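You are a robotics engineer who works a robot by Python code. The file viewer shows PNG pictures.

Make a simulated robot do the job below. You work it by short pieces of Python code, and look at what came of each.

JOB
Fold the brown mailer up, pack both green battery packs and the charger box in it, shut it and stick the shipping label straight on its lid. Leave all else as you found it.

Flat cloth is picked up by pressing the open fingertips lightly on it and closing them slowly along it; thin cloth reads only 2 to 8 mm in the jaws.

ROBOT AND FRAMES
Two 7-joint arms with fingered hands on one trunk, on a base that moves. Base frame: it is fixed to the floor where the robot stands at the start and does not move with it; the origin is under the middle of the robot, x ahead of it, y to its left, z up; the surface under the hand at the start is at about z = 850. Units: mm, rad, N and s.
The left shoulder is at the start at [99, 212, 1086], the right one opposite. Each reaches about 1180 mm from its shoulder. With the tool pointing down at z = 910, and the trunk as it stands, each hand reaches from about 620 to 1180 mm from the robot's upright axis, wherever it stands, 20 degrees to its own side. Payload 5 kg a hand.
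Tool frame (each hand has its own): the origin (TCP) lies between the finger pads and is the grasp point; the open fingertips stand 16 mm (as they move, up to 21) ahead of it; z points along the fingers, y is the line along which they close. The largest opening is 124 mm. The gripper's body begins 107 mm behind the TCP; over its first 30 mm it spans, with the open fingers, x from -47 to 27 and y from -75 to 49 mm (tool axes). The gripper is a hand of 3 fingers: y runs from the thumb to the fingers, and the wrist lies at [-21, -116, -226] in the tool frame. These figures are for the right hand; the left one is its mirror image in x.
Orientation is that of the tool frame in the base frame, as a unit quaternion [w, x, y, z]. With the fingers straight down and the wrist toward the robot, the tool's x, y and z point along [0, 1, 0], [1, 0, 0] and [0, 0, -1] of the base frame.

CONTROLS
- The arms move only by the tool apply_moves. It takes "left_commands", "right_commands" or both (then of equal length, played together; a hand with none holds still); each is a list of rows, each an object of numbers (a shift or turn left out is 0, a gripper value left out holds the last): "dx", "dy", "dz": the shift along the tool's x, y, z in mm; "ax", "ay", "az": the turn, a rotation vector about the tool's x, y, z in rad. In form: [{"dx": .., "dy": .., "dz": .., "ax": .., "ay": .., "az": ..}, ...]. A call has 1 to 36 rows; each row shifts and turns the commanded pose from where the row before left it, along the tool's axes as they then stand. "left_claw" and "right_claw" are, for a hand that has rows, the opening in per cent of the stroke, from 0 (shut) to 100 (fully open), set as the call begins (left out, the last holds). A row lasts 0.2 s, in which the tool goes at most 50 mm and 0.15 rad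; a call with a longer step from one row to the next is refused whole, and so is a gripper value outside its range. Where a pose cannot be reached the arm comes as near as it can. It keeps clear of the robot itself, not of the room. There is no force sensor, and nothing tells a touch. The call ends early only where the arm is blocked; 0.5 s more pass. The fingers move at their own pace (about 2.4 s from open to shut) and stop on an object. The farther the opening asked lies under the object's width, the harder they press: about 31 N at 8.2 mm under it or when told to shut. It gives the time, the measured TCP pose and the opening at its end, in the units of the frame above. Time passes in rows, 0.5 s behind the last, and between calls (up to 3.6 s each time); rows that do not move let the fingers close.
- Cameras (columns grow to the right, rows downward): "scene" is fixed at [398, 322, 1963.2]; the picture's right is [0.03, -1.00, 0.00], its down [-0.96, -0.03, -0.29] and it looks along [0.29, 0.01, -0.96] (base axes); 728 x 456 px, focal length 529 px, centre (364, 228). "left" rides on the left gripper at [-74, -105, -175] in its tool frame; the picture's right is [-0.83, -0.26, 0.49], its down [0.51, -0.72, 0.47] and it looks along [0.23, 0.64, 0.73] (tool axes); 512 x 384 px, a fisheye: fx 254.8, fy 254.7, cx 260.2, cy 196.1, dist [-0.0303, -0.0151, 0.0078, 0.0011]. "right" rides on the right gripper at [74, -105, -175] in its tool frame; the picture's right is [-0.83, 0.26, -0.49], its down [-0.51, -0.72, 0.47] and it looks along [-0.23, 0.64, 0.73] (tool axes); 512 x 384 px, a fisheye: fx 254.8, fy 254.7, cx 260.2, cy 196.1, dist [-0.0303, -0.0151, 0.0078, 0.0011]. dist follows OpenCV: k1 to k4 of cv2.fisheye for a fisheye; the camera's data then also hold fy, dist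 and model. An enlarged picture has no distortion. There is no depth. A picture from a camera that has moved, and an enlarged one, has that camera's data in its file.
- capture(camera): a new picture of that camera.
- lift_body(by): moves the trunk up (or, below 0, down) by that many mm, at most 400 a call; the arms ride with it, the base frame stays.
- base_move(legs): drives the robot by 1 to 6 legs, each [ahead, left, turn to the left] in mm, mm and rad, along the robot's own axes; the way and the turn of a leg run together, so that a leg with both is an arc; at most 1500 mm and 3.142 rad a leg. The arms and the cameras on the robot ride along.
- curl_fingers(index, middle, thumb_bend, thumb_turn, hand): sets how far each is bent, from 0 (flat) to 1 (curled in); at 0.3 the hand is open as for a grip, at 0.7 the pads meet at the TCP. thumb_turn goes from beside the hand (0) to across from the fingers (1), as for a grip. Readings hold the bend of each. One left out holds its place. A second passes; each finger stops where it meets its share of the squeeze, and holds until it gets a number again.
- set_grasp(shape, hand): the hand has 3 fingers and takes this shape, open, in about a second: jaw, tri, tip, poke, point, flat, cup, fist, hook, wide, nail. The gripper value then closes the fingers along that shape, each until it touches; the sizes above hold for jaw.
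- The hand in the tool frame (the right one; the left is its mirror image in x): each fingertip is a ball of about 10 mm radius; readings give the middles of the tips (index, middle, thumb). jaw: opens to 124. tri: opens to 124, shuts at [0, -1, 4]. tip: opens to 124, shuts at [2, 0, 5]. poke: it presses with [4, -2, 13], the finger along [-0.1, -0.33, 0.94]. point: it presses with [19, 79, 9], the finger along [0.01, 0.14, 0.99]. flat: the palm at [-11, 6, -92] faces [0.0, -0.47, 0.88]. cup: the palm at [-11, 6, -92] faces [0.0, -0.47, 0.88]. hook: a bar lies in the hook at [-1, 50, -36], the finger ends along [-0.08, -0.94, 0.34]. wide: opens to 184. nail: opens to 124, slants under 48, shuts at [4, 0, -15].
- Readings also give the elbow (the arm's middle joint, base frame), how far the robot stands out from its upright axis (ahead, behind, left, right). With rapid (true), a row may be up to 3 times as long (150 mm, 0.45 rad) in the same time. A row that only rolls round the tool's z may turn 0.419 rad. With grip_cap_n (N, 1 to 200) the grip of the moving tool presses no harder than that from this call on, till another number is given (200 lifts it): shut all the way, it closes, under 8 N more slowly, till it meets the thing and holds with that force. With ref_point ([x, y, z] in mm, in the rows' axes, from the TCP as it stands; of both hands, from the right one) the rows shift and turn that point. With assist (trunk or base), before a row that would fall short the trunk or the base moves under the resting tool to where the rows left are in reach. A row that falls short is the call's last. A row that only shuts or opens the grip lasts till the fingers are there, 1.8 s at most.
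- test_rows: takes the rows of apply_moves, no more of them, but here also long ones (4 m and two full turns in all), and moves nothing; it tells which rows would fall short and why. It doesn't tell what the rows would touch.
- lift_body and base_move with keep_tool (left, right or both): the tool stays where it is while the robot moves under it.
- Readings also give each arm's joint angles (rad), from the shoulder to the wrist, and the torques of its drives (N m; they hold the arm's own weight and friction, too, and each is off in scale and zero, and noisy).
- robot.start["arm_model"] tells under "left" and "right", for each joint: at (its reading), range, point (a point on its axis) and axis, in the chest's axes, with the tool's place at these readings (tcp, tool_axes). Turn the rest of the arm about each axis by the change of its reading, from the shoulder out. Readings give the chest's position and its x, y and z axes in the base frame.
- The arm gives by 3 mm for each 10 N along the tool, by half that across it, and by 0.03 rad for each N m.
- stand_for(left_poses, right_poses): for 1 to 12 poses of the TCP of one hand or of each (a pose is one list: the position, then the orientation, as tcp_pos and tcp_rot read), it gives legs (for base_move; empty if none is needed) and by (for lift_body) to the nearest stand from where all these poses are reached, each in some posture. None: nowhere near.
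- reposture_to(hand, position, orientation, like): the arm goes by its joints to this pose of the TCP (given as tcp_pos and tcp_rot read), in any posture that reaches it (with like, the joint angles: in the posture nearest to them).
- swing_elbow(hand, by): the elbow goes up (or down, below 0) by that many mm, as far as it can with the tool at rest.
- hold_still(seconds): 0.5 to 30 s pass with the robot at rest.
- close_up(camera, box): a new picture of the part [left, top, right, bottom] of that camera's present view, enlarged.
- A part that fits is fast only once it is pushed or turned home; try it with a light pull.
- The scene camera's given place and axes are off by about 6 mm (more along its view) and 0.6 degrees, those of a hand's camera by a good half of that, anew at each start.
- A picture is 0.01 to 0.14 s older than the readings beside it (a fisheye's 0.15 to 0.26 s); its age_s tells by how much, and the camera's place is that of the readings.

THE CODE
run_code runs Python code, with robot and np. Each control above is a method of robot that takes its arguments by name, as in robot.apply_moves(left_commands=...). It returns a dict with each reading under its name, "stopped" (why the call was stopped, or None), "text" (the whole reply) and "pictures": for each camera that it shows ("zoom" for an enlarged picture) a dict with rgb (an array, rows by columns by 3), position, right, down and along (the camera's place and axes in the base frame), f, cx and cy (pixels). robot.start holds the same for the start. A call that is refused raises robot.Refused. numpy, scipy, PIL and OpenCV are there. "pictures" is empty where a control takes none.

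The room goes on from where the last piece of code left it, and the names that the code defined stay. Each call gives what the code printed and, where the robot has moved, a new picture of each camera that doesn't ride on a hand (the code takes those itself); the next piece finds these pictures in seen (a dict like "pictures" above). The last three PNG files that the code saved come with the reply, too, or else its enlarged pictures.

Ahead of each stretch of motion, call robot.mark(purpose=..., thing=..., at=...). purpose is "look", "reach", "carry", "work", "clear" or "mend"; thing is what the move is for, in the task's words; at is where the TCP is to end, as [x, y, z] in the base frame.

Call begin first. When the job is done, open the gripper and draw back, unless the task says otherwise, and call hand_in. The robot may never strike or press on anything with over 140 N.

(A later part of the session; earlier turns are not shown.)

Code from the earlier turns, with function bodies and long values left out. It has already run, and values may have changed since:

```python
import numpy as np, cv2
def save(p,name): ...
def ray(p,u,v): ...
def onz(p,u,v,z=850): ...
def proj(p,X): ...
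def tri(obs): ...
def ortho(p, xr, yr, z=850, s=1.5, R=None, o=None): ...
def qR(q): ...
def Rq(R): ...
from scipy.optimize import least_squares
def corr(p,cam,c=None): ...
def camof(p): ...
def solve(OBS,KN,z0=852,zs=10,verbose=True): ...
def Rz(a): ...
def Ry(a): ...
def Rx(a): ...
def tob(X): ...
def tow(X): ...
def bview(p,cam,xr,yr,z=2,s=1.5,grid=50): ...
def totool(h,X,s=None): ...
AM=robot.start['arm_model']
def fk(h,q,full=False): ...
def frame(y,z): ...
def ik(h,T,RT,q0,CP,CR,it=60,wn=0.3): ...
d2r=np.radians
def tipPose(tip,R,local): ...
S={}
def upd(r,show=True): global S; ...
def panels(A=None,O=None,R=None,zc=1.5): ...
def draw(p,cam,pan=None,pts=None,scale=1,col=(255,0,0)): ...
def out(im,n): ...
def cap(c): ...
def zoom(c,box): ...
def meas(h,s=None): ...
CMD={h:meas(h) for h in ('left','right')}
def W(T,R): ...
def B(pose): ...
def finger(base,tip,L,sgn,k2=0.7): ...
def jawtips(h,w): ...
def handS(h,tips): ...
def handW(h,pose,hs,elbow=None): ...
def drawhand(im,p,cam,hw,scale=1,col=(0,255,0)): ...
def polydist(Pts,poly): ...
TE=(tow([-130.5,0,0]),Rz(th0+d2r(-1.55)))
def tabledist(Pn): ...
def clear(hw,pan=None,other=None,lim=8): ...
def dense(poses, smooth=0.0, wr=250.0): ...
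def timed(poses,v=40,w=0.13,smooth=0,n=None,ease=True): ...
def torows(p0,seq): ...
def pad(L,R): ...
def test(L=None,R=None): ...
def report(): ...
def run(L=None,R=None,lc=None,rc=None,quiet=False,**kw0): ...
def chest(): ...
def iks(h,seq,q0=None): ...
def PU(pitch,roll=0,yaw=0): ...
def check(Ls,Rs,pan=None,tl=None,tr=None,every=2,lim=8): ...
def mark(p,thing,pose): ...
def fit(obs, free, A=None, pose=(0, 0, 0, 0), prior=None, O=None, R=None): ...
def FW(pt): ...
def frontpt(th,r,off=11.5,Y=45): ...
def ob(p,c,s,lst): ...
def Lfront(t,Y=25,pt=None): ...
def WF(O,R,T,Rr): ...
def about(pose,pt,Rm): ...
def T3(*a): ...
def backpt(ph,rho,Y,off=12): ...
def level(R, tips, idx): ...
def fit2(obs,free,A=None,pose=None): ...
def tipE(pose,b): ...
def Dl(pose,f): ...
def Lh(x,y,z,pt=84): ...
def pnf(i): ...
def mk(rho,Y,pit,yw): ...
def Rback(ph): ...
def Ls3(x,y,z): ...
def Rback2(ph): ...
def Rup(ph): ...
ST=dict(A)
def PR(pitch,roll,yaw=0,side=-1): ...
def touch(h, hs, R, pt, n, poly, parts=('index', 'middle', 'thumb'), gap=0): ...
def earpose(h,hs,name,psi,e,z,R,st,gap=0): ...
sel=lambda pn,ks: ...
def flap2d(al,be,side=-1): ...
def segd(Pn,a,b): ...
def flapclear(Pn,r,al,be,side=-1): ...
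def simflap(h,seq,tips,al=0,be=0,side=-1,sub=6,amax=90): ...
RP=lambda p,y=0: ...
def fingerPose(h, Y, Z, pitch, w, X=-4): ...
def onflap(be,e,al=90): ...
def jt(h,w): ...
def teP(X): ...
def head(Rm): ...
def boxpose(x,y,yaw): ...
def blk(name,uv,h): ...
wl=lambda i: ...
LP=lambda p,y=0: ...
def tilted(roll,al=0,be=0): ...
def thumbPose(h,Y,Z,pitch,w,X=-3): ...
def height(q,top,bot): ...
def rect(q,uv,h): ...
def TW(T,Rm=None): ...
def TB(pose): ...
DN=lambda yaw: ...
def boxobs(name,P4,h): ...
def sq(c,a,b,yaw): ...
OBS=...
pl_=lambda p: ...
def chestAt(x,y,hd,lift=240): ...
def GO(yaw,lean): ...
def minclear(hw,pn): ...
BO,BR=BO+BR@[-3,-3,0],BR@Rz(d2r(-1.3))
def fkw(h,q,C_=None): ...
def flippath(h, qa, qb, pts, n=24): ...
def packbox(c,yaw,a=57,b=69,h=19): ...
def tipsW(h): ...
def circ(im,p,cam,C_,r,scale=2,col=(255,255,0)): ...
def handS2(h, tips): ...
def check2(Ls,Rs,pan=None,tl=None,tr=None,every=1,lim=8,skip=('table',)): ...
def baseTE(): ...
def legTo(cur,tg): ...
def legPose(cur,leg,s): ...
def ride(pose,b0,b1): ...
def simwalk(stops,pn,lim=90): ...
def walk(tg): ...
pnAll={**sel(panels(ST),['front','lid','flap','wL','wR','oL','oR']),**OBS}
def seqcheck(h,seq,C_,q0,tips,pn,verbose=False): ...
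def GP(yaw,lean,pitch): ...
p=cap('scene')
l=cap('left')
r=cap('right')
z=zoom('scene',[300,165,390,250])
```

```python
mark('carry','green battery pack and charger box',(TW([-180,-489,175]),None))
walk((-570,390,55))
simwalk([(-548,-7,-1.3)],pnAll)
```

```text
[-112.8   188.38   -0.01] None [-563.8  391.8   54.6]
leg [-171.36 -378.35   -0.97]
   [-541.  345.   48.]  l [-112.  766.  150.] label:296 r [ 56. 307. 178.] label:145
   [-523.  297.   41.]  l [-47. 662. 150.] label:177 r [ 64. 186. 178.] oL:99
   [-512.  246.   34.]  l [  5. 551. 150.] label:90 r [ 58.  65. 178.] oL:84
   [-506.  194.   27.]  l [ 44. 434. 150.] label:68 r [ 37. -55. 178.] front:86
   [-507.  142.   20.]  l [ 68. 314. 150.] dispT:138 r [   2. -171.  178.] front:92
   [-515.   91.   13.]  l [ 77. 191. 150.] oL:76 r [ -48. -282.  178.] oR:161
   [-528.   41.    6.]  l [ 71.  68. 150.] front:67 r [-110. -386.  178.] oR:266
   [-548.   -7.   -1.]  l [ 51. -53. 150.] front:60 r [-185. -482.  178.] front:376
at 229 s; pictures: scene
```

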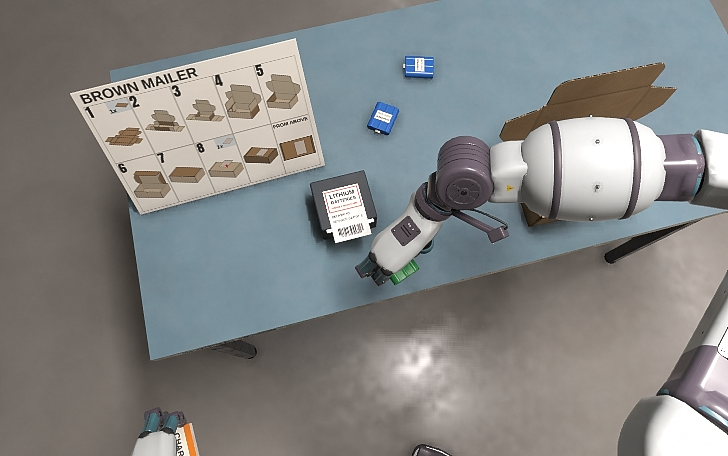

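```python
walk((-548,-7,-1.3))
report()
for h in ('left','right'): T_,R_=B(meas(h)); print(h,T_.round(1),np.degrees(np.arctan2(R_[1,1],R_[0,1])).round(1), tob(np.array(S[h+'_elbow'])).round(0))
l=cap('left'); r=cap('right'); out(np.hstack([l['rgb'],r['rgb']]),'lr.png')
```

```text
[-171.36 -378.35   -0.97] None [-558.6   -2.6   -1.1]
left tcp [-96.2 -28.1 149.8] err [0.2 1.8 1.1] [-0.2 -0.2  0.3] w 77.9 bend [0.43, 0.43, 0.47, 0.99]
   tips [[-69.7, -72.1, 145.3], [-50.5, -57.2, 145.0], [-127.1, 8.0, 147.2]] 
   q [2.15, 0.578, -2.14, 2.061, 1.011, -0.602, 0.939] tq [40.17, 0.18, 23.09, -0.93, -0.05, 0.83, 0.43]
right tcp [-320.  -463.   175.5] err [-2.8 -0.5 -0.2] [-0.3  0.2  0. ] w 45.3 bend [0.55, 0.55, 0.56, 1.0]
   tips [[-309.0, -431.4, 170.1], [-289.0, -444.7, 169.6], [-341.6, -493.8, 172.9]] 
   q [1.719, 1.93, -1.651, 2.227, -1.176, 0.885, 2.269] tq [5.77, 4.52, 17.85, 1.08, 0.8, -1.63, 0.55]
left [-96.2 -28.1 149.8] -49.7 [-253.  455.  575.]
right [-320.  -463.   175.5] 55.1 [-790. -667.  498.]
at 233 s; pictures: scene, lr.png
```

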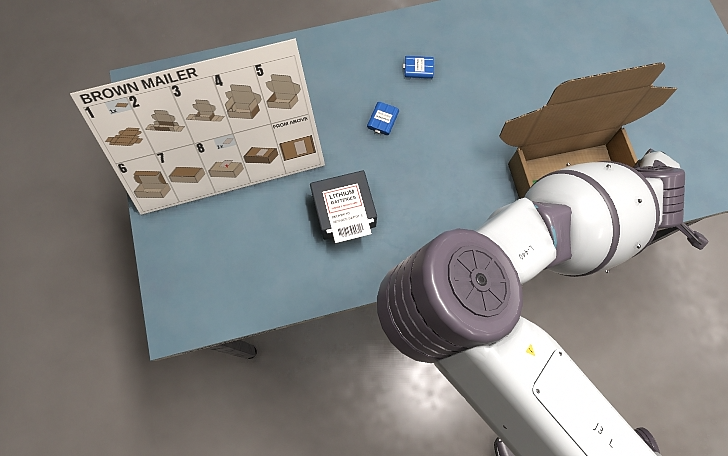

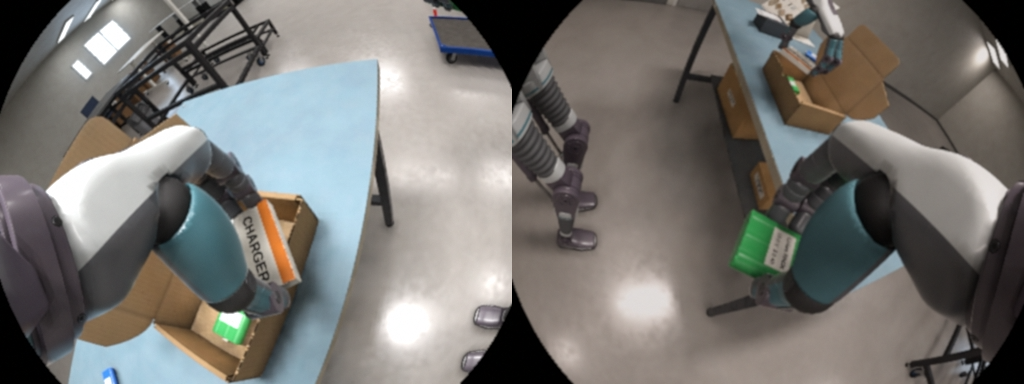

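```python
pn=sel(panels(ST),['front','back','lid','flap','wL','wR','oL','oR','iL','iR']); pn.update(OBS)
Lp=[CMD['left'],W([-90,120,165],DN(-65)),W([-70,230,170],DN(-80))]
Rp=[CMD['right'],W([-150,-200,165],DN(78)),W([-30,-55,135],DN(90)),W([-15,-42,90],DN(90))]
Rs=timed(Rp,v=42,smooth=1); Ls=timed(Lp,v=30,smooth=1)
Rs+=timed([Rs[-1],W([-15,-42,20],DN(90))],v=18)
print(len(Ls),len(Rs))
check2(Ls,Rs,pn,every=2,lim=30)
test(Ls,Rs)
```

```text
11 21
0 L 0/0.45  | R 0/0.28 
2 L 0/0.45  | R 0/0.27 
4 L 0/0.47  | R 0/0.30 
6 L 0/0.52  | R 0/0.37 
8 L 0/0.60  | R 0/0.45 
10 L 0/0.66  | R 0/0.50 
12 L 0/0.66  | R 0/0.60 
14 L 0/0.66  | R 0/0.65 thumb-oR:27 thumb-iR:21 thumb_tip-iR:24
16 L 0/0.66  | R 0/0.68 thumb-oR:15 thumb_tip-oR:30 thumb-iR:8 thumb_tip-iR:23
18 L 0/0.66  | R 0/0.71 thumb-oR:10 thumb_tip-oR:30 thumb-iR:4 thumb_tip-iR:23
20 L 0/0.66  | R 0/0.73 wrist-wR:30 thumb-oR:8 thumb_tip-oR:30 thumb-iR:1 thumb_tip-iR:23
every row is in reach
left fingertips at the last pose, as now bent (base frame): [[739.0, 11.0, 1016.0], [761.0, 20.0, 1016.0], [704.0, 104.0, 1018.0]]
right fingertips at the last pose, as now bent (base frame): [[830.0, -162.0, 863.0], [853.0, -154.0, 863.0], [856.0, -226.0, 864.0]]
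at 233 s; pictures: scene
```

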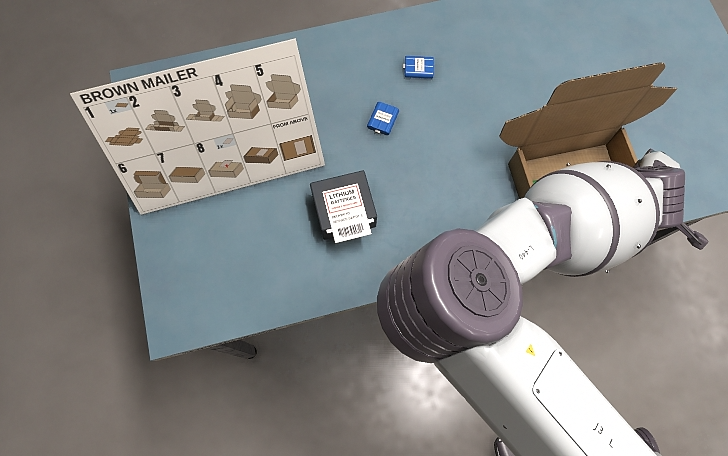

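```python
Lp=[CMD['left'],W([-90,120,165],DN(-65)),W([-70,230,170],DN(-80))]
Rp=[CMD['right'],W([-150,-200,170],DN(78)),W([-30,-50,145],DN(90)),W([-15,-33,85],DN(90))]
Rs=timed(Rp,v=42,smooth=1); Ls=timed(Lp,v=30,smooth=1)
check2(Ls,Rs,pn,every=3,lim=30)
mark('carry','green battery pack',W([-15,-33,20],DN(90)))
run(Ls,Rs)
r=cap('right'); l=cap('left')
pk1=[tow([-33,20,22]),tow([23,20,22]),tow([23,89,22]),tow([-33,89,22])]
pp=sel(panels(ST),['bottom','front','back','oL','oR']); pp['pk']=np.array(pk1)
out(np.hstack([draw(l,'left',pp,scale=1.5),draw(r,'right',pp,scale=1.5)]),'lr.png')
z=zoom('scene',[470,50,690,250]); out(draw(z,'scene',pp),'z.png')
```

```text
0 L 0/0.45  | R 0/0.28 
3 L 0/0.46  | R 0/0.28 
6 L 0/0.52  | R 0/0.37 
9 L 0/0.64  | R 0/0.47 
12 L 0/0.66  | R 0/0.60 
14 L 0/0.66  | R 0/0.64 thumb-iR:25
["left joints allow a turn about the tool's z of: [2.618, -3.142]", "right joints allow a turn about the tool's z of: [0.349, -5.585]"]
left tcp [-68.8 229.5 171. ] err [ 1.2 -0.5  1. ] [-0.4 -0.2  0.4] w 77.9 bend [0.43, 0.43, 0.47, 0.99]
   tips [[-67.9, 178.1, 166.6], [-43.8, 181.8, 166.0], [-77.6, 276.2, 168.3]] 
   q [2.056, 1.059, -1.986, 1.857, 2.089, -0.808, -0.878] tq [35.05, -3.18, 24.39, -0.23, 1.47, 0.6, 0.47]
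right tcp [-17.  -35.5  81.5] err [-2.  -2.5 -3.5] [-0.3  0.2 -0.2] w 45.4 bend [0.55, 0.55, 0.57, 1.0]
   tips [[-26.0, -3.3, 76.0], [-1.9, -2.9, 75.5], [-17.8, -72.9, 77.4]] 
   q [1.641, 0.695, -1.597, 1.62, -1.304, 0.913, 2.334] tq [34.12, 1.17, 20.75, 3.48, 0.83, -1.97, 0.6]
at 237 s; pictures: scene, lr.png, z.png
```

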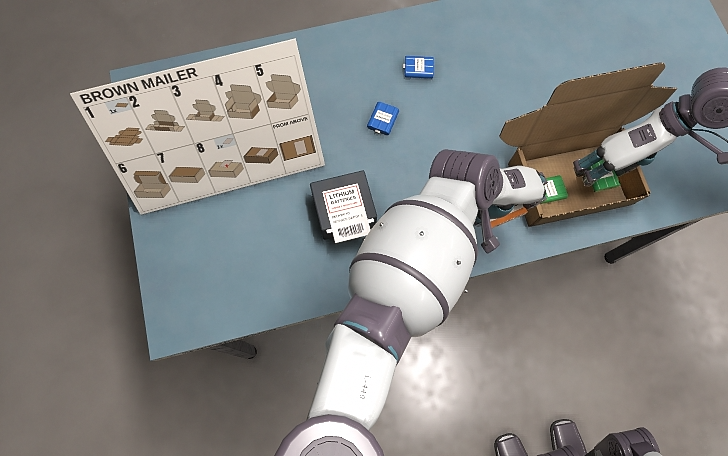

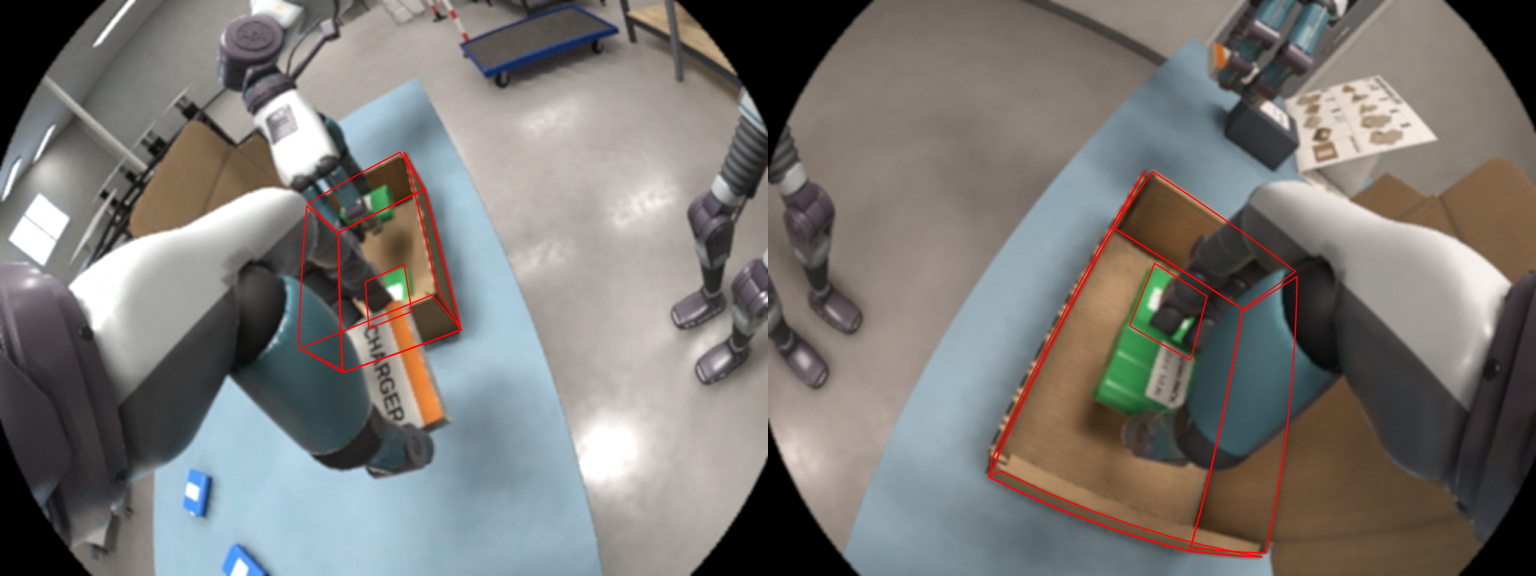

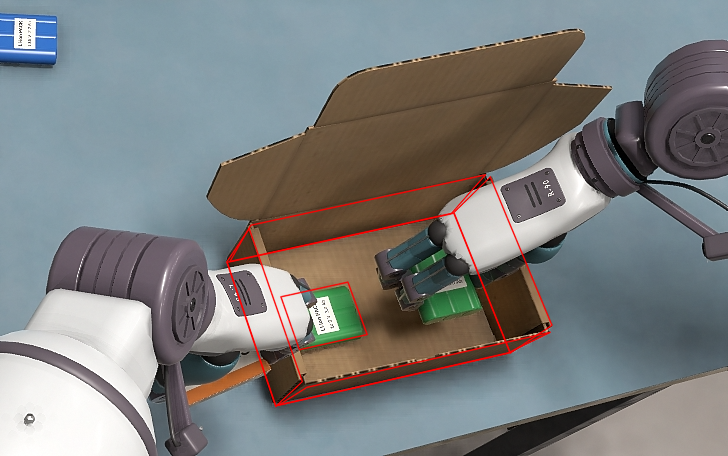

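```python
Rs=timed([CMD['right'],W([-13,-30.5,22.5],DN(90))],v=18)
mark('carry','green battery pack',W([-15,-33,20],DN(90)))
run(None,Rs)
r=cap('right'); out(draw(r,'right',pp,scale=2),'r.png')
```

```text
["right joints allow a turn about the tool's z of: [0.349, -5.585]"]
left tcp [-69.4 229.1 171. ] err [ 0.6 -0.9  1. ] [-0.4 -0.2  0.4] w 77.9 bend [0.43, 0.43, 0.47, 1.0]
   tips [[-68.4, 177.7, 166.6], [-45.1, 180.7, 166.5], [-78.1, 275.8, 168.3]] 
   q [2.054, 1.059, -1.986, 1.855, 2.091, -0.808, -0.878] tq [35.35, -3.46, 24.26, -0.37, 1.24, 0.61, 0.54]
right tcp [-17.5 -35.   21. ] err [-4.5 -4.5 -1.5] [ 0.   0.1 -0.1] w 45.4 bend [0.55, 0.56, 0.57, 1.0]
   tips [[-26.5, -2.8, 15.7], [-1.9, -3.3, 17.5], [-18.2, -72.4, 16.7]] 
   q [1.571, 0.665, -1.625, 1.559, -1.316, 0.85, 2.269] tq [33.18, 0.77, 18.6, 4.01, 0.8, -1.34, 0.53]
at 238 s; pictures: scene, r.png
```

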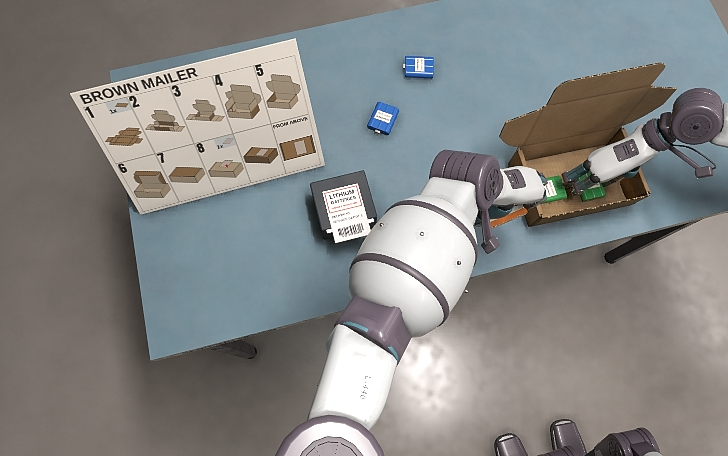

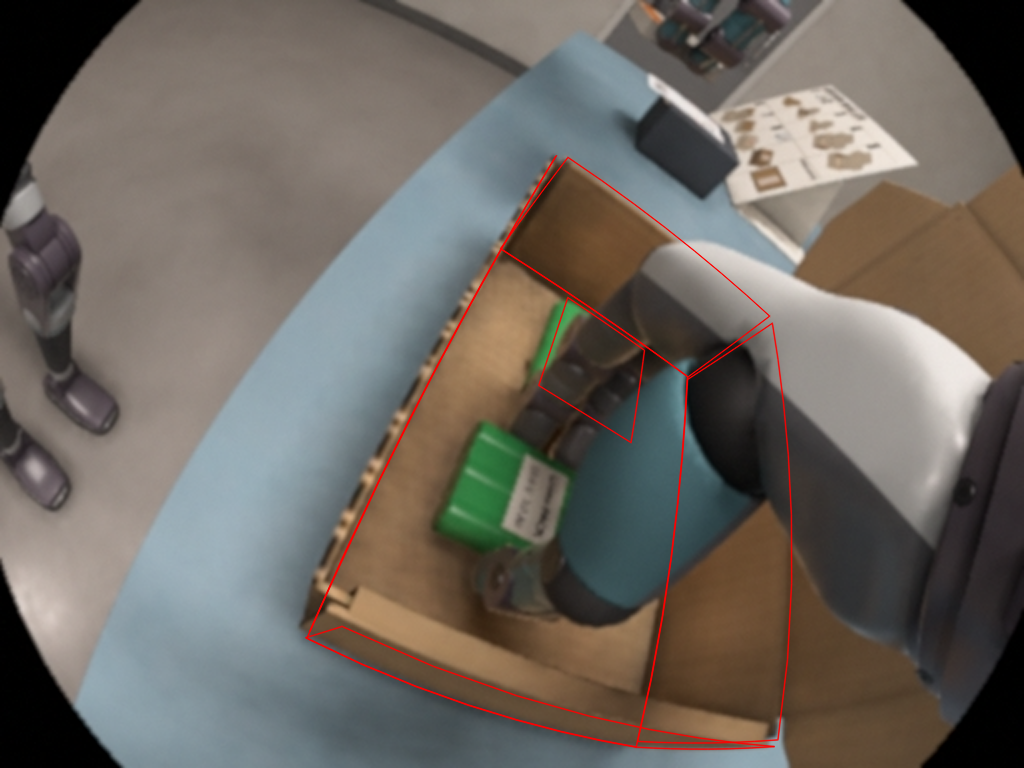

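```python
print(np.round(AM['right']['range'],2).tolist()); print(np.round(AM['left']['range'],2).tolist())
print(S['right_fingertips'],S['left_fingertips'], tob(chest()[0]))
pl=sel(panels(ST),['lid','flap','wL','wR','back','front'])
z=zoom('scene',[470,50,690,250]); out(draw(z,'scene',pl),'z.png')
r=cap('right'); l=cap('left');out(np.hstack([draw(l,'left',pl,scale=1.5),draw(r,'right',pl,scale=1.5)]),'lr.png')
for k in pl: print(k,np.round([tob(x) for x in pl[k]],0).tolist())
```

```text
[[-1.15, 2.97], [-0.4, 2.57], [-2.57, 2.57], [0.03, 2.51], [-2.86, 2.86], [-2.01, 2.01], [-3.0, 3.0]]
[[-1.15, 2.97], [-0.4, 2.57], [-2.57, 2.57], [0.03, 2.51], [-2.86, 2.86], [-2.01, 2.01], [-3.0, 3.0]]
[[9.1, 32.2, 5.3], [-15.5, 31.7, 3.5], [0.7, -37.4, 4.3]] [[-8.3, 50.7, 4.7], [15.1, 51.9, 4.9], [-0.2, -47.5, 2.4]] [-679.78    5.57  485.  ]
lid [[81.0, -110.0, 79.0], [81.0, 110.0, 79.0], [94.0, 110.0, 226.0], [94.0, -110.0, 226.0]]
flap [[94.0, -105.0, 226.0], [94.0, 105.0, 226.0], [98.0, 105.0, 278.0], [100.0, 99.0, 292.0], [100.0, 84.0, 298.0], [100.0, -84.0, 298.0], [100.0, -99.0, 292.0], [98.0, -105.0, 278.0]]
wL [[81.0, 109.0, 81.0], [81.0, 130.0, 87.0], [81.0, 151.0, 102.0], [82.0, 166.0, 121.0], [84.0, 177.0, 143.0], [88.0, 177.0, 196.0], [93.0, 109.0, 220.0]]
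wR [[81.0, -109.0, 81.0], [82.0, -130.0, 87.0], [83.0, -151.0, 102.0], [84.0, -166.0, 121.0], [86.0, -177.0, 143.0], [90.0, -177.0, 196.0], [93.0, -109.0, 220.0]]
back [[77.0, -118.0, 2.0], [77.0, 118.0, 2.0], [81.0, 118.0, 77.0], [81.0, -118.0, 77.0]]
front [[-77.0, -118.0, 2.0], [-77.0, 118.0, 2.0], [-83.0, 118.0, 77.0], [-83.0, -118.0, 77.0]]
at 238 s; pictures: z.png, lr.png
```

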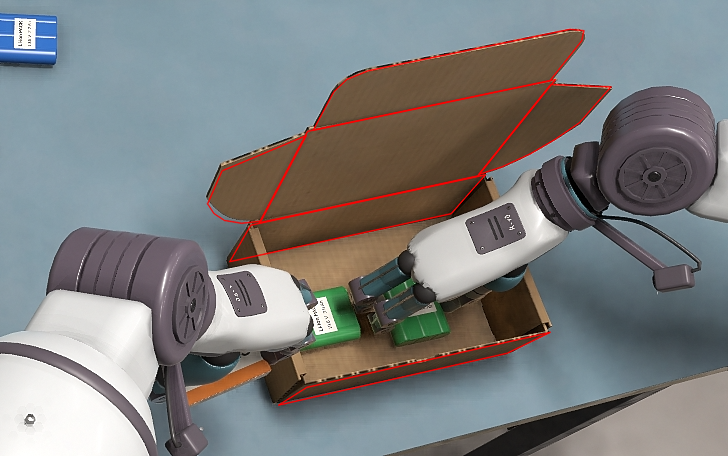

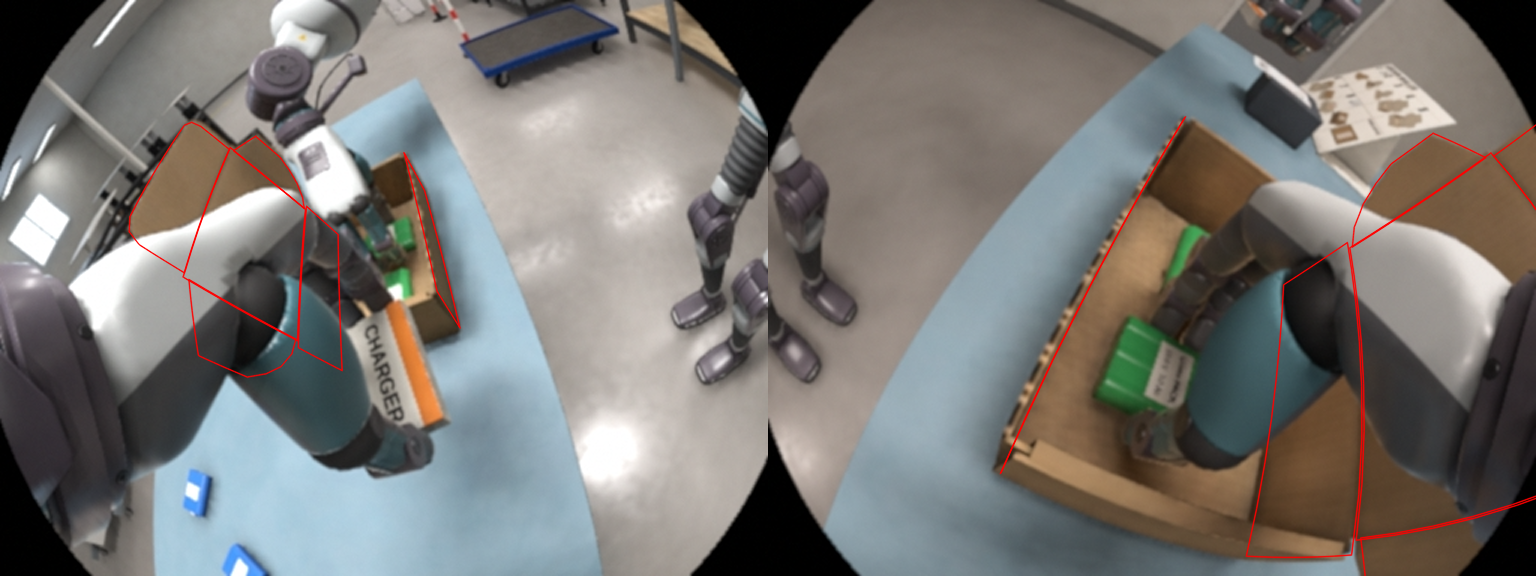

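```python
def LS(th,w=0,f=0,wl=None,back=None):
    a=dict(ST); b=float(np.interp(th,[-5,20],[87,89])) if back is None else back
    a.update(back=b,lid=th+90-b,flap=f,wR=w,wL=w if wl is None else wl); return a
def lidfr(pn):
    L_=pn['lid']; o=(L_[0]+L_[1])/2; y=(L_[1]-L_[0]); y/=np.linalg.norm(y); s=L_[2]-L_[1]; s/=np.linalg.norm(s)
    F={'lid':(o,s,y,np.cross(y,s))}
    for k,sg in (('wR',-1),('wL',1)):
        oo=o+y*109*sg; e=pn[k][4]-oo; e-=s*(e@s); e/=np.linalg.norm(e); F[k]=(oo,s,e,np.cross(e,s)*sg)
    oo=o+s*147.9; e=pn['flap'][2]-pn['flap'][1]; e/=np.linalg.norm(e); F['flap']=(oo,e,y,np.cross(y,e))
    return F
def loc(F,X): return np.stack([(X-F[0])@F[i] for i in (1,2,3)],-1)
def jt2(h,w):
    m=1 if h=='right' else -1
    return np.array([[8.6*m,w/2+10,4.7],[-15.7*m,w/2+10.5,4.7],[0,-w/2-10,3]])
KEY=['front','back','lid','flap','wL','wR','oL','oR']
rng=lambda v,a,b:max(0,a-v)+max(0,v-b)
def solveHand(h,q0,tips,pn,costf,qprev=None,mar=6,wq=6,C_=None):
    hs=handS2(h,tips); rg=np.array(AM[h]['range']); C_=chest() if C_ is None else C_
    def f(q):
        T_,R_,el=fkw(h,q,C_); Pn,r,n=handW(h,(T_,R_),hs,el); n=np.array(n)
        D={k:polydist(Pn,P_)-r-1.5 for k,P_ in pn.items()}; tp=tips@R_.T+T_
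        res,skip=costf(tp,R_,D,n,T_)
        res=list(res)
        for k,d in D.items():
            m=np.full(len(d),float(mar)); m[np.isin(n,['forearm','wrist','camera','flange'])]=mar+14
            for part,mm in skip.get(k,{}).items(): m[np.char.startswith(n,part)]=mm
            res+=list(np.maximum(0,m-d)*1.0)
        res+=list(np.maximum(0,15-(Pn[:,2]-850-r)))
        res+=list(np.maximum(0,0.3-np.minimum(q-rg[:,0],rg[:,1]-q))*60)
        res+=list((q-(q0 if qprev is None else qprev))*wq)
        return np.array(res)
    s=least_squares(f,q0,max_nfev=60,diff_step=1e-4); return s.x,s.cost
def wingcost(h,pn,mode,lidc=True,srng=(80,112),erng=(42,55),gap=1.0):
    F=lidfr(pn); k='wR' if h=='right' else 'wL'; sg=-1 if h=='right' else 1
    def c(tp,R_,D,n,T_):
        t=loc(F[k],tp[2]); fl=loc(F['lid'],tp[:2]); res=[2*(t[2]-11.5),rng(t[0],*srng),rng(t[1],*erng)]
        sn=-1 if mode=='in' else 1; d=fl[:,2]*sn; j=d.argmin()
        if lidc: res+=[2*(d[j]-11.5-gap),rng(fl[j,0],85,135),rng(fl[j,1]*sg,40,96)]
        else: res+=[2*max(0,11.5+4-d[j]),0,0]
        return res,{k:{'thumb':0},'lid':{'index':0,'middle':0} if lidc else {}}
    return c
def show(h,q,tips,pn,lim=6):
    T_,R_,el=fkw(h,q); F=lidfr(pn); k='wR' if h=='right' else 'wL'; tp=tips@R_.T+T_; Rb=BR.T@R_; rg=np.array(AM[h]['range'])
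    print(tob(T_).round(0),'y',Rb[:,1].round(2),'z',Rb[:,2].round(2),'th',loc(F[k],tp[2]).round(0),'f',loc(F['lid'],tp[:2]).round(0).tolist(),'mg %.2f'%np.minimum(q-rg[:,0],rg[:,1]-q).min(),q.round(2),'\n      ',clear(handW(h,(T_,R_),handS2(h,tips),el),pn,None,lim))
STEPS=[(0,-5),(20,-5),(40,-5),(60,-4),(80,0),(98,6),(98,20),(98,34),(98,48)]
import time; t0=time.time()
h='right'; wR_=52; tips=jt2(h,wR_)
R0=Rz(d2r(118))@FW(90-25)
q,e,m,el=ik(h,*W([88,-125,180],R0),S['right_joint angles'],*chest()); print(e,m,q.round(2))
QR=[]
for w,th in STEPS:
    pnx=sel(panels(LS(th,w,52)),KEY)
    q,c=solveHand(h,q,tips,pnx,wingcost(h,pnx,'in',lidc=w<=60)); QR.append(q); print(w,th,round(c,1),end=' '); show(h,q,tips,pnx)
print(time.time()-t0)
```

```text
6.556549470969094e-13 0.3256258344693641 [ 1.64  0.48 -1.4   0.79 -0.7   1.68  1.4 ]
0 -5 34.1 [  82. -137.  169.] y [-0.52  0.81  0.28] z [ 0.28  0.47 -0.83] th [79. 55. 13.] f [[90.0, -108.0, -32.0], [103.0, -99.0, -13.0]] mg 0.81 [ 1.54  0.77 -1.33  1.29 -0.76  1.19  1.15] 
       middle-lid:5 middle_tip-lid:2 middle-flap:5 middle_tip-wR:5 thumb-wR:-2 thumb_tip-wR:2
20 -5 19.6 [  71. -134.  172.] y [-0.25  0.92  0.31] z [ 0.48  0.4  -0.78] th [79. 55. 13.] f [[94.0, -99.0, -32.0], [109.0, -98.0, -13.0]] mg 0.93 [ 1.51  0.93 -1.38  1.58 -0.8   0.73  1.33] 
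       middle-lid:4 middle_tip-lid:2 middle-flap:5 middle_tip-wR:6 thumb-wR:-2 thumb_tip-wR:2
40 -5 15.0 [  65. -119.  175.] y [-0.07  0.92  0.38] z [ 0.6   0.35 -0.72] th [79. 44. 13.] f [[99.0, -83.0, -31.0], [115.0, -87.0, -13.0]] mg 0.77 [ 1.5   0.99 -1.45  1.75 -0.84  0.37  1.44] 
       middle-lid:4 middle_tip-lid:2 middle-flap:5 thumb-wR:-3 thumb_tip-wR:2
60 -4 10.8 [  59. -108.  178.] y [0.1  0.89 0.45] z [ 0.75  0.23 -0.62] th [79. 41. 12.] f [[105.0, -72.0, -28.0], [122.0, -81.0, -13.0]] mg 0.60 [ 1.66  1.01 -1.74  1.91 -0.7  -0.13  1.36] 
       middle-lid:4 middle_tip-lid:2 middle-flap:5 thumb-wR:-1 thumb_tip-wR:0
80 0 3.8 [ 41. -98. 179.] y [0.22 0.85 0.47] z [ 0.83  0.09 -0.56] th [81. 48. 11.] f [[109.0, -63.0, -33.0], [125.0, -75.0, -20.0]] mg 0.47 [ 1.73  0.98 -1.9   2.04 -0.61 -0.51  1.26] 
       middle-flap:6 thumb-wR:1 thumb_tip-wR:-0
98 6 0.2 [ 21. -82. 174.] y [0.21 0.86 0.46] z [ 0.82  0.09 -0.56] th [83. 55. 12.] f [[108.0, -46.0, -41.0], [123.0, -58.0, -26.0]] mg 0.43 [ 1.71  0.98 -1.89  2.08 -0.56 -0.54  1.18] 
       thumb-wR:3 thumb_tip-wR:0
98 20 9.3 [ -1. -81. 150.] y [-0.22  0.94  0.25] z [ 0.69  0.33 -0.64] th [80. 44. 12.] f [[97.0, -46.0, -60.0], [108.0, -46.0, -39.0]] mg 0.57 [ 1.75  1.01 -1.86  1.94 -0.51  0.11  0.94] 
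       middle-flap:6 thumb-wR:4 thumb_tip-wR:0
98 34 5.3 [-44. -80. 142.] y [-0.36  0.93  0.05] z [ 0.68  0.29 -0.67] th [109.  55.  11.] f [[122.0, -47.0, -83.0], [129.0, -41.0, -60.0]] mg 0.32 [ 2.08  0.94 -2.24  2.03 -0.45  0.09  0.82] 
       middle-flap:6 thumb-wR:4 thumb_tip-wR:-0
98 48 848.8 [-46. -83. 137.] y [-0.32  0.9   0.29] z [ 0.15  0.35 -0.92] th [114.  41.  11.] f [[148.0, -51.0, -50.0], [135.0, -45.0, -31.0]] mg 0.30 [ 2.1   0.78 -2.26  1.71 -0.2   0.68  1.12] 
       middle-lid:6 index-flap:-11 middle-flap:-13 thumb-wR:3 thumb_tip-wR:-0
22.297304153442383
at 238 s; pictures: none, as the robot has not moved
```

```python
STEPS=[(0,-5),(20,-5),(40,-5),(60,-4),(80,0),(98,6),(98,18),(98,30),(98,42)]
h='right'; wR_=40; tips=jt2(h,wR_)
q,e,m,el=ik(h,*W([88,-125,180],Rz(d2r(120))@FW(90-35)),S['right_joint angles'],*chest()); print(e,m,q.round(2))
QR=[]
for w,th in STEPS:
    pnx=sel(panels(LS(th,w,52)),KEY)
    q,c=solveHand(h,q,tips,pnx,wingcost(h,pnx,'in',lidc=w<=60,srng=(85,112) if th<10 else (95,115),erng=(42,55)),wq=5); QR.append(q); print(w,th,round(c,1),end=' '); show(h,q,tips,pnx)
print()
h='left'; wL_=46; tips=jt2(h,wL_)
q,e,m,el=ik(h,*W([104,125,185],Rz(d2r(-90))@Rx(d2r(-15))@FW(90)),S['left_joint angles'],*chest()); print(e,m,q.round(2),(BR.T@fkw(h,q)[1]).round(2))
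QL=[]
for w,th in STEPS+[(98,50)]:
    pnx=sel(panels(LS(th,w,52)),KEY)
    q,c=solveHand(h,q,tips,pnx,wingcost(h,pnx,'out',srng=(90,112) if th<10 else (100,115),erng=(42,55)),wq=5); QL.append(q); print(w,th,round(c,1),end=' '); show(h,q,tips,pnx)
```

```text
5.077757771734366e-13 0.1599901016680303 [ 1.61  0.39 -1.35  0.58 -0.61  1.85  1.32]
0 -5 35.8 [  83. -131.  174.] y [-0.61  0.71  0.36] z [ 0.19  0.57 -0.8 ] th [83. 41. 13.] f [[95.0, -110.0, -31.0], [109.0, -100.0, -14.0]] mg 0.63 [ 1.53  0.7  -1.3   1.15 -0.69  1.37  1.03] 
       middle-lid:5 middle_tip-lid:2 middle-flap:4 middle_tip-wR:5 thumb-wR:-3 thumb_tip-wR:2
20 -5 19.3 [  74. -128.  175.] y [-0.37  0.86  0.35] z [ 0.42  0.49 -0.76] th [84. 42. 13.] f [[96.0, -101.0, -32.0], [111.0, -98.0, -13.0]] mg 1.04 [ 1.46  0.87 -1.29  1.48 -0.73  0.91  1.19] 
       middle-lid:5 middle_tip-lid:2 middle-flap:4 thumb-wR:-2 thumb_tip-wR:1
40 -5 9.4 [  66. -123.  179.] y [-0.1   0.91  0.41] z [ 0.62  0.38 -0.69] th [84. 41. 12.] f [[101.0, -92.0, -31.0], [118.0, -96.0, -13.0]] mg 0.78 [ 1.42  0.99 -1.35  1.73 -0.78  0.4   1.33] 
       middle-lid:4 middle_tip-lid:2 middle-flap:5 thumb-wR:-2 thumb_tip-wR:1
60 -4 9.7 [  59. -114.  181.] y [0.13 0.87 0.47] z [ 0.78  0.2  -0.59] th [84. 41. 12.] f [[106.0, -83.0, -27.0], [123.0, -93.0, -13.0]] mg 0.58 [ 1.58  1.03 -1.66  1.93 -0.6  -0.18  1.21] 
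       middle-lid:4 middle_tip-lid:2 middle-flap:5 thumb-wR:-1 thumb_tip-wR:0
80 0 1.8 [  33. -105.  188.] y [0.24 0.83 0.51] z [ 0.84  0.08 -0.53] th [92. 55. 11.] f [[115.0, -75.0, -41.0], [132.0, -88.0, -29.0]] mg 0.44 [ 1.5   1.03 -1.63  2.07 -0.52 -0.49  1.08] 
       middle-flap:6 thumb-wR:1 thumb_tip-wR:-0
98 6 1.2 [ 19. -87. 185.] y [0.26 0.86 0.43] z [ 0.89 -0.04 -0.45] th [98. 55. 12.] f [[115.0, -57.0, -40.0], [133.0, -69.0, -29.0]] mg 0.38 [ 1.5   0.97 -1.67  2.13 -0.51 -0.72  0.9 ] 
       middle-flap:6 thumb-wR:2 thumb_tip-wR:0
98 18 28.6 [-20. -90. 172.] y [-0.47  0.81  0.35] z [ 0.43  0.56 -0.71] th [102.  53.  11.] f [[127.0, -65.0, -82.0], [135.0, -60.0, -60.0]] mg 0.69 [ 1.82  0.97 -1.88  1.75 -0.26  0.66  0.77] 
       middle-flap:6 thumb-wR:5 thumb_tip-wR:-0
98 30 0.6 [-47. -93. 159.] y [-0.64  0.72  0.27] z [ 0.44  0.63 -0.64] th [114.  55.  12.] f [[143.0, -71.0, -89.0], [150.0, -63.0, -67.0]] mg 0.72 [ 1.77  1.   -1.85  1.77 -0.29  0.75  0.58] 
       middle-flap:6 thumb-wR:5 thumb_tip-wR:0
98 42 60.2 [ -52. -119.  160.] y [-0.68 -0.    0.73] z [0.01 1.   0.01] th [118.  41.  13.] f [[178.0, -115.0, -52.0], [179.0, -115.0, -27.0]] mg 0.24 [ 1.32  0.72 -1.48  1.14  0.15  1.76  0.32] 
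       index-flap:5 index_tip-flap:3 middle-flap:6 middle_tip-flap:1 thumb-wR:6 thumb_tip-wR:2

3.89348347457397e-13 0.3695300013117473 [ 1.53  0.42 -1.    0.96  1.76 -1.64 -1.  ] [[ 0.97 -0.   -0.26]
 [ 0.   -1.    0.  ]
 [-0.26  0.   -0.97]]
0 -5 1.4 [106. 130. 171.] y [ 0.14 -0.99  0.02] z [-0.32 -0.06 -0.94] th [90. 54. 12.] f [[92.0, 96.0, 12.0], [86.0, 99.0, 36.0]] mg 0.42 [ 1.5   0.43 -0.98  0.95  1.78 -1.59 -0.89] 
       index-lid:2 index_tip-lid:1 thumb-wL:-1 thumb_tip-wL:1
20 -5 0.9 [ 99. 122. 172.] y [ 0.37 -0.93  0.03] z [-0.45 -0.21 -0.87] th [90. 42. 12.] f [[96.0, 88.0, 12.0], [86.0, 95.0, 33.0]] mg 0.47 [ 1.46  0.46 -0.95  0.96  1.85 -1.53 -0.64] 
       index-lid:3 index_tip-lid:1 thumb-wL:1 thumb_tip-wL:0
40 -5 0.9 [ 91. 122. 173.] y [ 0.56 -0.83  0.01] z [-0.57 -0.4  -0.72] th [90. 42. 12.] f [[98.0, 90.0, 12.0], [83.0, 99.0, 29.0]] mg 0.52 [ 1.4   0.49 -0.91  0.96  1.94 -1.49 -0.41] 
       index-lid:4 index_tip-lid:1 thumb-wL:3 thumb_tip-wL:0
60 -4 1.2 [ 82. 118. 170.] y [ 0.71 -0.7  -0.06] z [-0.63 -0.59 -0.5 ] th [90. 42. 12.] f [[96.0, 89.0, 12.0], [75.0, 98.0, 22.0]] mg 0.58 [ 1.32  0.51 -0.85  0.97  2.06 -1.43 -0.17] 
       index-lid:5 index_tip-lid:1 thumb-wL:4 thumb_tip-wL:0
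80 0 1.5 [ 70. 110. 166.] y [ 0.8  -0.6  -0.11] z [-0.6  -0.76 -0.25] th [90. 41. 12.] f [[91.0, 85.0, 12.0], [67.0, 91.0, 14.0]] mg 0.68 [ 1.19  0.54 -0.78  1.05  2.18 -1.32  0.02] 
       index-lid:5 index_tip-lid:1 middle_tip-lid:3 thumb-wL:5 thumb_tip-wL:0
98 6 1.0 [ 58. 100. 165.] y [ 0.85 -0.53 -0.  ] z [-0.51 -0.83 -0.21] th [90. 41. 11.] f [[92.0, 77.0, 12.0], [68.0, 81.0, 13.0]] mg 0.63 [ 1.08  0.57 -0.72  1.18  2.23 -1.17 -0.03] 
       index-lid:5 index_tip-lid:1 middle-lid:6 middle_tip-lid:1 thumb-wL:5 thumb_tip-wL:-0
98 18 1.1 [ 36. 100. 169.] y [ 0.82 -0.53  0.22] z [-0.5  -0.85 -0.2 ] th [100.  41.  11.] f [[106.0, 78.0, 12.0], [81.0, 79.0, 12.0]] mg 0.56 [ 0.99  0.55 -0.62  1.21  2.31 -1.2  -0.25] 
       index-lid:5 index_tip-lid:1 middle-lid:5 middle_tip-lid:1 thumb-wL:5 thumb_tip-wL:-0
98 30 0.5 [ 15. 101. 162.] y [ 0.8  -0.49  0.36] z [-0.43 -0.87 -0.22] th [107.  42.  11.] f [[109.0, 81.0, 14.0], [85.0, 81.0, 12.0]] mg 0.54 [ 0.91  0.56 -0.56  1.29  2.33 -1.15 -0.39] 
       index_tip-lid:3 middle-lid:5 middle_tip-lid:1 thumb-wL:5 thumb_tip-wL:-0
98 42 0.5 [ -1. 103. 149.] y [ 0.76 -0.44  0.48] z [-0.36 -0.9  -0.25] th [111.  42.  11.] f [[109.0, 84.0, 16.0], [85.0, 84.0, 12.0]] mg 0.53 [ 0.82  0.55 -0.5   1.35  2.34 -1.12 -0.54] 
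       index_tip-lid:5 middle-lid:5 middle_tip-lid:1 thumb-wL:5 thumb_tip-wL:-0
98 50 0.3 [-11. 104. 138.] y [ 0.73 -0.4   0.56] z [-0.3  -0.92 -0.27] th [113.  42.  11.] f [[109.0, 86.0, 17.0], [85.0, 87.0, 12.0]] mg 0.52 [ 0.77  0.55 -0.45  1.38  2.34 -1.1  -0.66] 
       index_tip-lid:6 middle-lid:5 middle_tip-lid:1 thumb-wL:5 thumb_tip-wL:-0
at 238 s; pictures: none, as the robot has not moved
```

```python
l=cap('left'); T_,R_=meas('left')
def boxpan(pose,c,sz):
    T_,R_=pose; o={}
    for nm,z in (('t',-1),('b',1)):
        o[nm]=np.array([T_+R_@(np.array(c)+np.array([x*sz[0]/2,y*sz[1]/2,z*sz[2]/2])) for x,y in ((-1,-1),(1,-1),(1,1),(-1,1))])
    return o
zl=zoom('left',[190,170,350,330])
out(draw(zl,'left',boxpan((T_,R_),(0,0,8),(54,84,14))),'a.png')
zs=zoom('scene',[470,180,560,250]); out(draw(zs,'scene',boxpan((T_,R_),(0,0,8),(54,84,14))),'b.png')
zr=zoom('right',[270,0,370,90]); out(draw(zr,'right',boxpan((T_,R_),(0,0,8),(54,84,14))),'c.png')
```

```text
at 238 s; pictures: a.png, b.png, c.png
```

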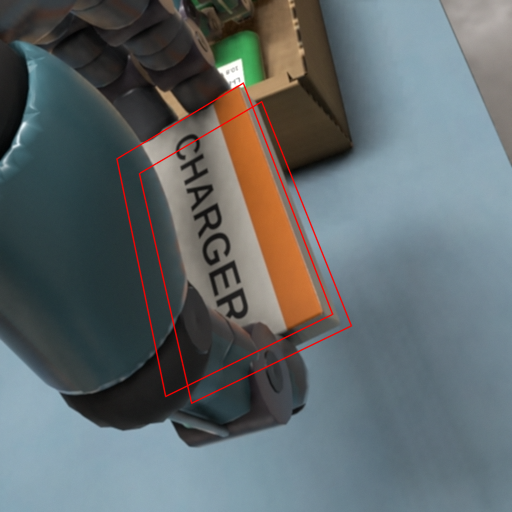

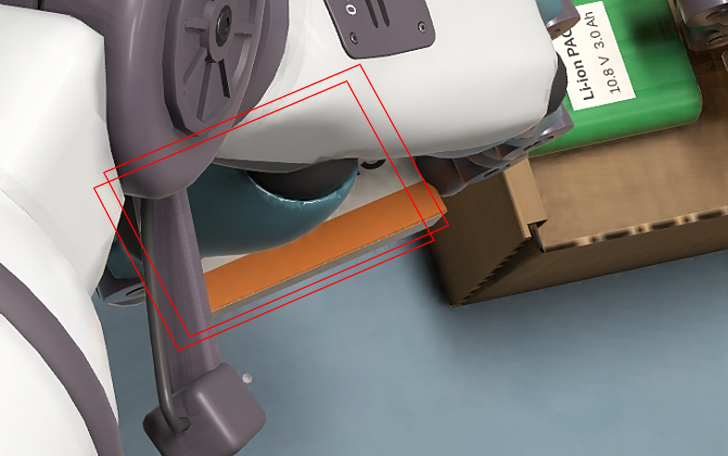

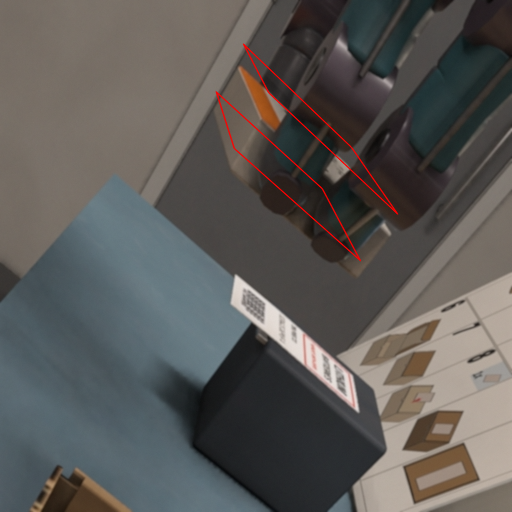

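```python
def ZY(z,y):
    z=np.array(z,float); z/=np.linalg.norm(z); y=np.array(y,float); y-=z*(y@z); y/=np.linalg.norm(y); return np.column_stack([np.cross(y,z),y,z])
RSUP=ZY([0.72,0.56,-0.40],[-0.55,0.83,0.1])
pn=sel(panels(ST),KEY+['iL','iR'])
Rs=[CMD['right']]*2+timed([CMD['right'],W([-14,-29,60],DN(90)),W([-20,-38,125],DN(92)),W([-45,-175,160],RSUP)],v=32,smooth=40)
Lm=timed([CMD['left'],W([-30,70,150],DN(-88)),W([-8,6,110],DN(-90)),W([-8,6,70],DN(-90))],v=30,smooth=40)
Ls=[CMD['left']]*8+Lm
print(len(Ls),len(Rs))
check2(Ls,Rs,pn,tr=jt2('right',62),every=2,lim=20)
test(Ls,Rs)
```

```text
19 16
0 L 0/0.67  | R 0/0.74 thumb-oR:19 thumb-iR:12
2 L 0/0.67  | R 0/0.71 thumb-iR:14
4 L 0/0.67  | R 0/0.68 
6 L 0/0.67  | R 0/0.75 
8 L 0/0.67  | R 0/0.66 
10 L 0/0.71  | R 0/0.60 
12 L 0/0.76  | R 0/0.59 
14 L 0/0.79  | R 0/0.62 
16 L 0/0.81  | R 0/0.63 
18 L 0/0.82  | R 0/0.63 
every row is in reach
left fingertips at the last pose, as now bent (base frame): [[849.0, -191.0, 917.0], [872.0, -186.0, 917.0], [831.0, -93.0, 919.0]]
right fingertips at the last pose, as now bent (base frame): [[827.0, -304.0, 1001.0], [835.0, -299.0, 1023.0], [882.0, -347.0, 1001.0]]
at 238 s; pictures: scene
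```

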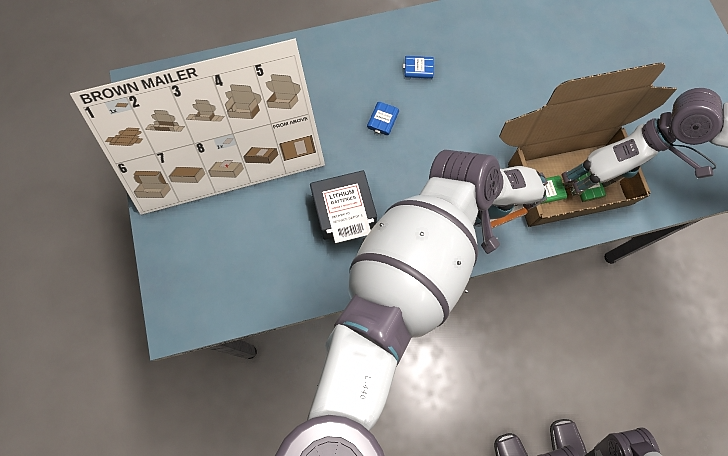

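```python
Rs=[CMD['right']]*2+timed([CMD['right'],W([-14,-29,60],DN(90)),W([-20,-38,125],DN(92))],v=30,smooth=30)
mark('clear','green battery pack',Rs[-1]); run(None,Rs,rc=63/1.24,quiet=True)
Rs=timed([CMD['right'],W([-45,-175,160],RSUP)],v=32)
Ls=[CMD['left']]+timed([CMD['left'],W([-30,70,150],DN(-88)),W([-8,6,110],DN(-90)),W([-8,6,62],DN(-90))],v=30,smooth=40)
mark('carry','charger box',W([-8,6,41],DN(-90))); run(Ls,Rs,rc=8)
l=cap('left'); r=cap('right')
pp=sel(panels(ST),['bottom','front','oL','oR']); pp.update(boxpan(meas('left'),(0,0,8),(54,84,14)))
out(np.hstack([draw(l,'left',pp,scale=1.5),draw(r,'right',pp,scale=1.5)]),'lr.png')
z=zoom('scene',[500,120,660,240]); out(draw(z,'scene',pp),'z.png')
```

```text
["left joints allow a turn about the tool's z of: [2.443, -0.349]", "right joints allow a turn about the tool's z of: [4.363, -2.618]"]
left tcp [-7.5  6.7 66.3] err [0.5 0.7 4.3] [ 0.2 -0.4  0.5] w 77.9 bend [0.43, 0.43, 0.47, 1.0]
   tips [[-15.3, -44.0, 61.4], [8.1, -45.0, 61.3], [-8.0, 54.3, 64.0]] 
   q [1.845, 0.565, -1.936, 1.56, 2.07, -0.693, -0.887] tq [45.53, 1.51, 24.56, 0.11, 1.29, 0.4, 0.47]
right tcp [ -47.7 -177.2  158.1] err [-2.7 -2.2 -1.9] [-0.5  0.2 -0.3] w 9.9 bend [0.67, 0.66, 0.66, 1.0]
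   tips [[-56.1, -163.4, 151.8], [-45.9, -159.1, 172.2], [-36.6, -188.7, 155.1]] 
   q [0.995, 1.164, -0.984, 1.89, -0.641, 0.665, 0.483] tq [21.85, 26.7, 19.36, 6.96, 1.06, -1.1, 0.53]
at 245 s; pictures: scene, lr.png, z.png
```

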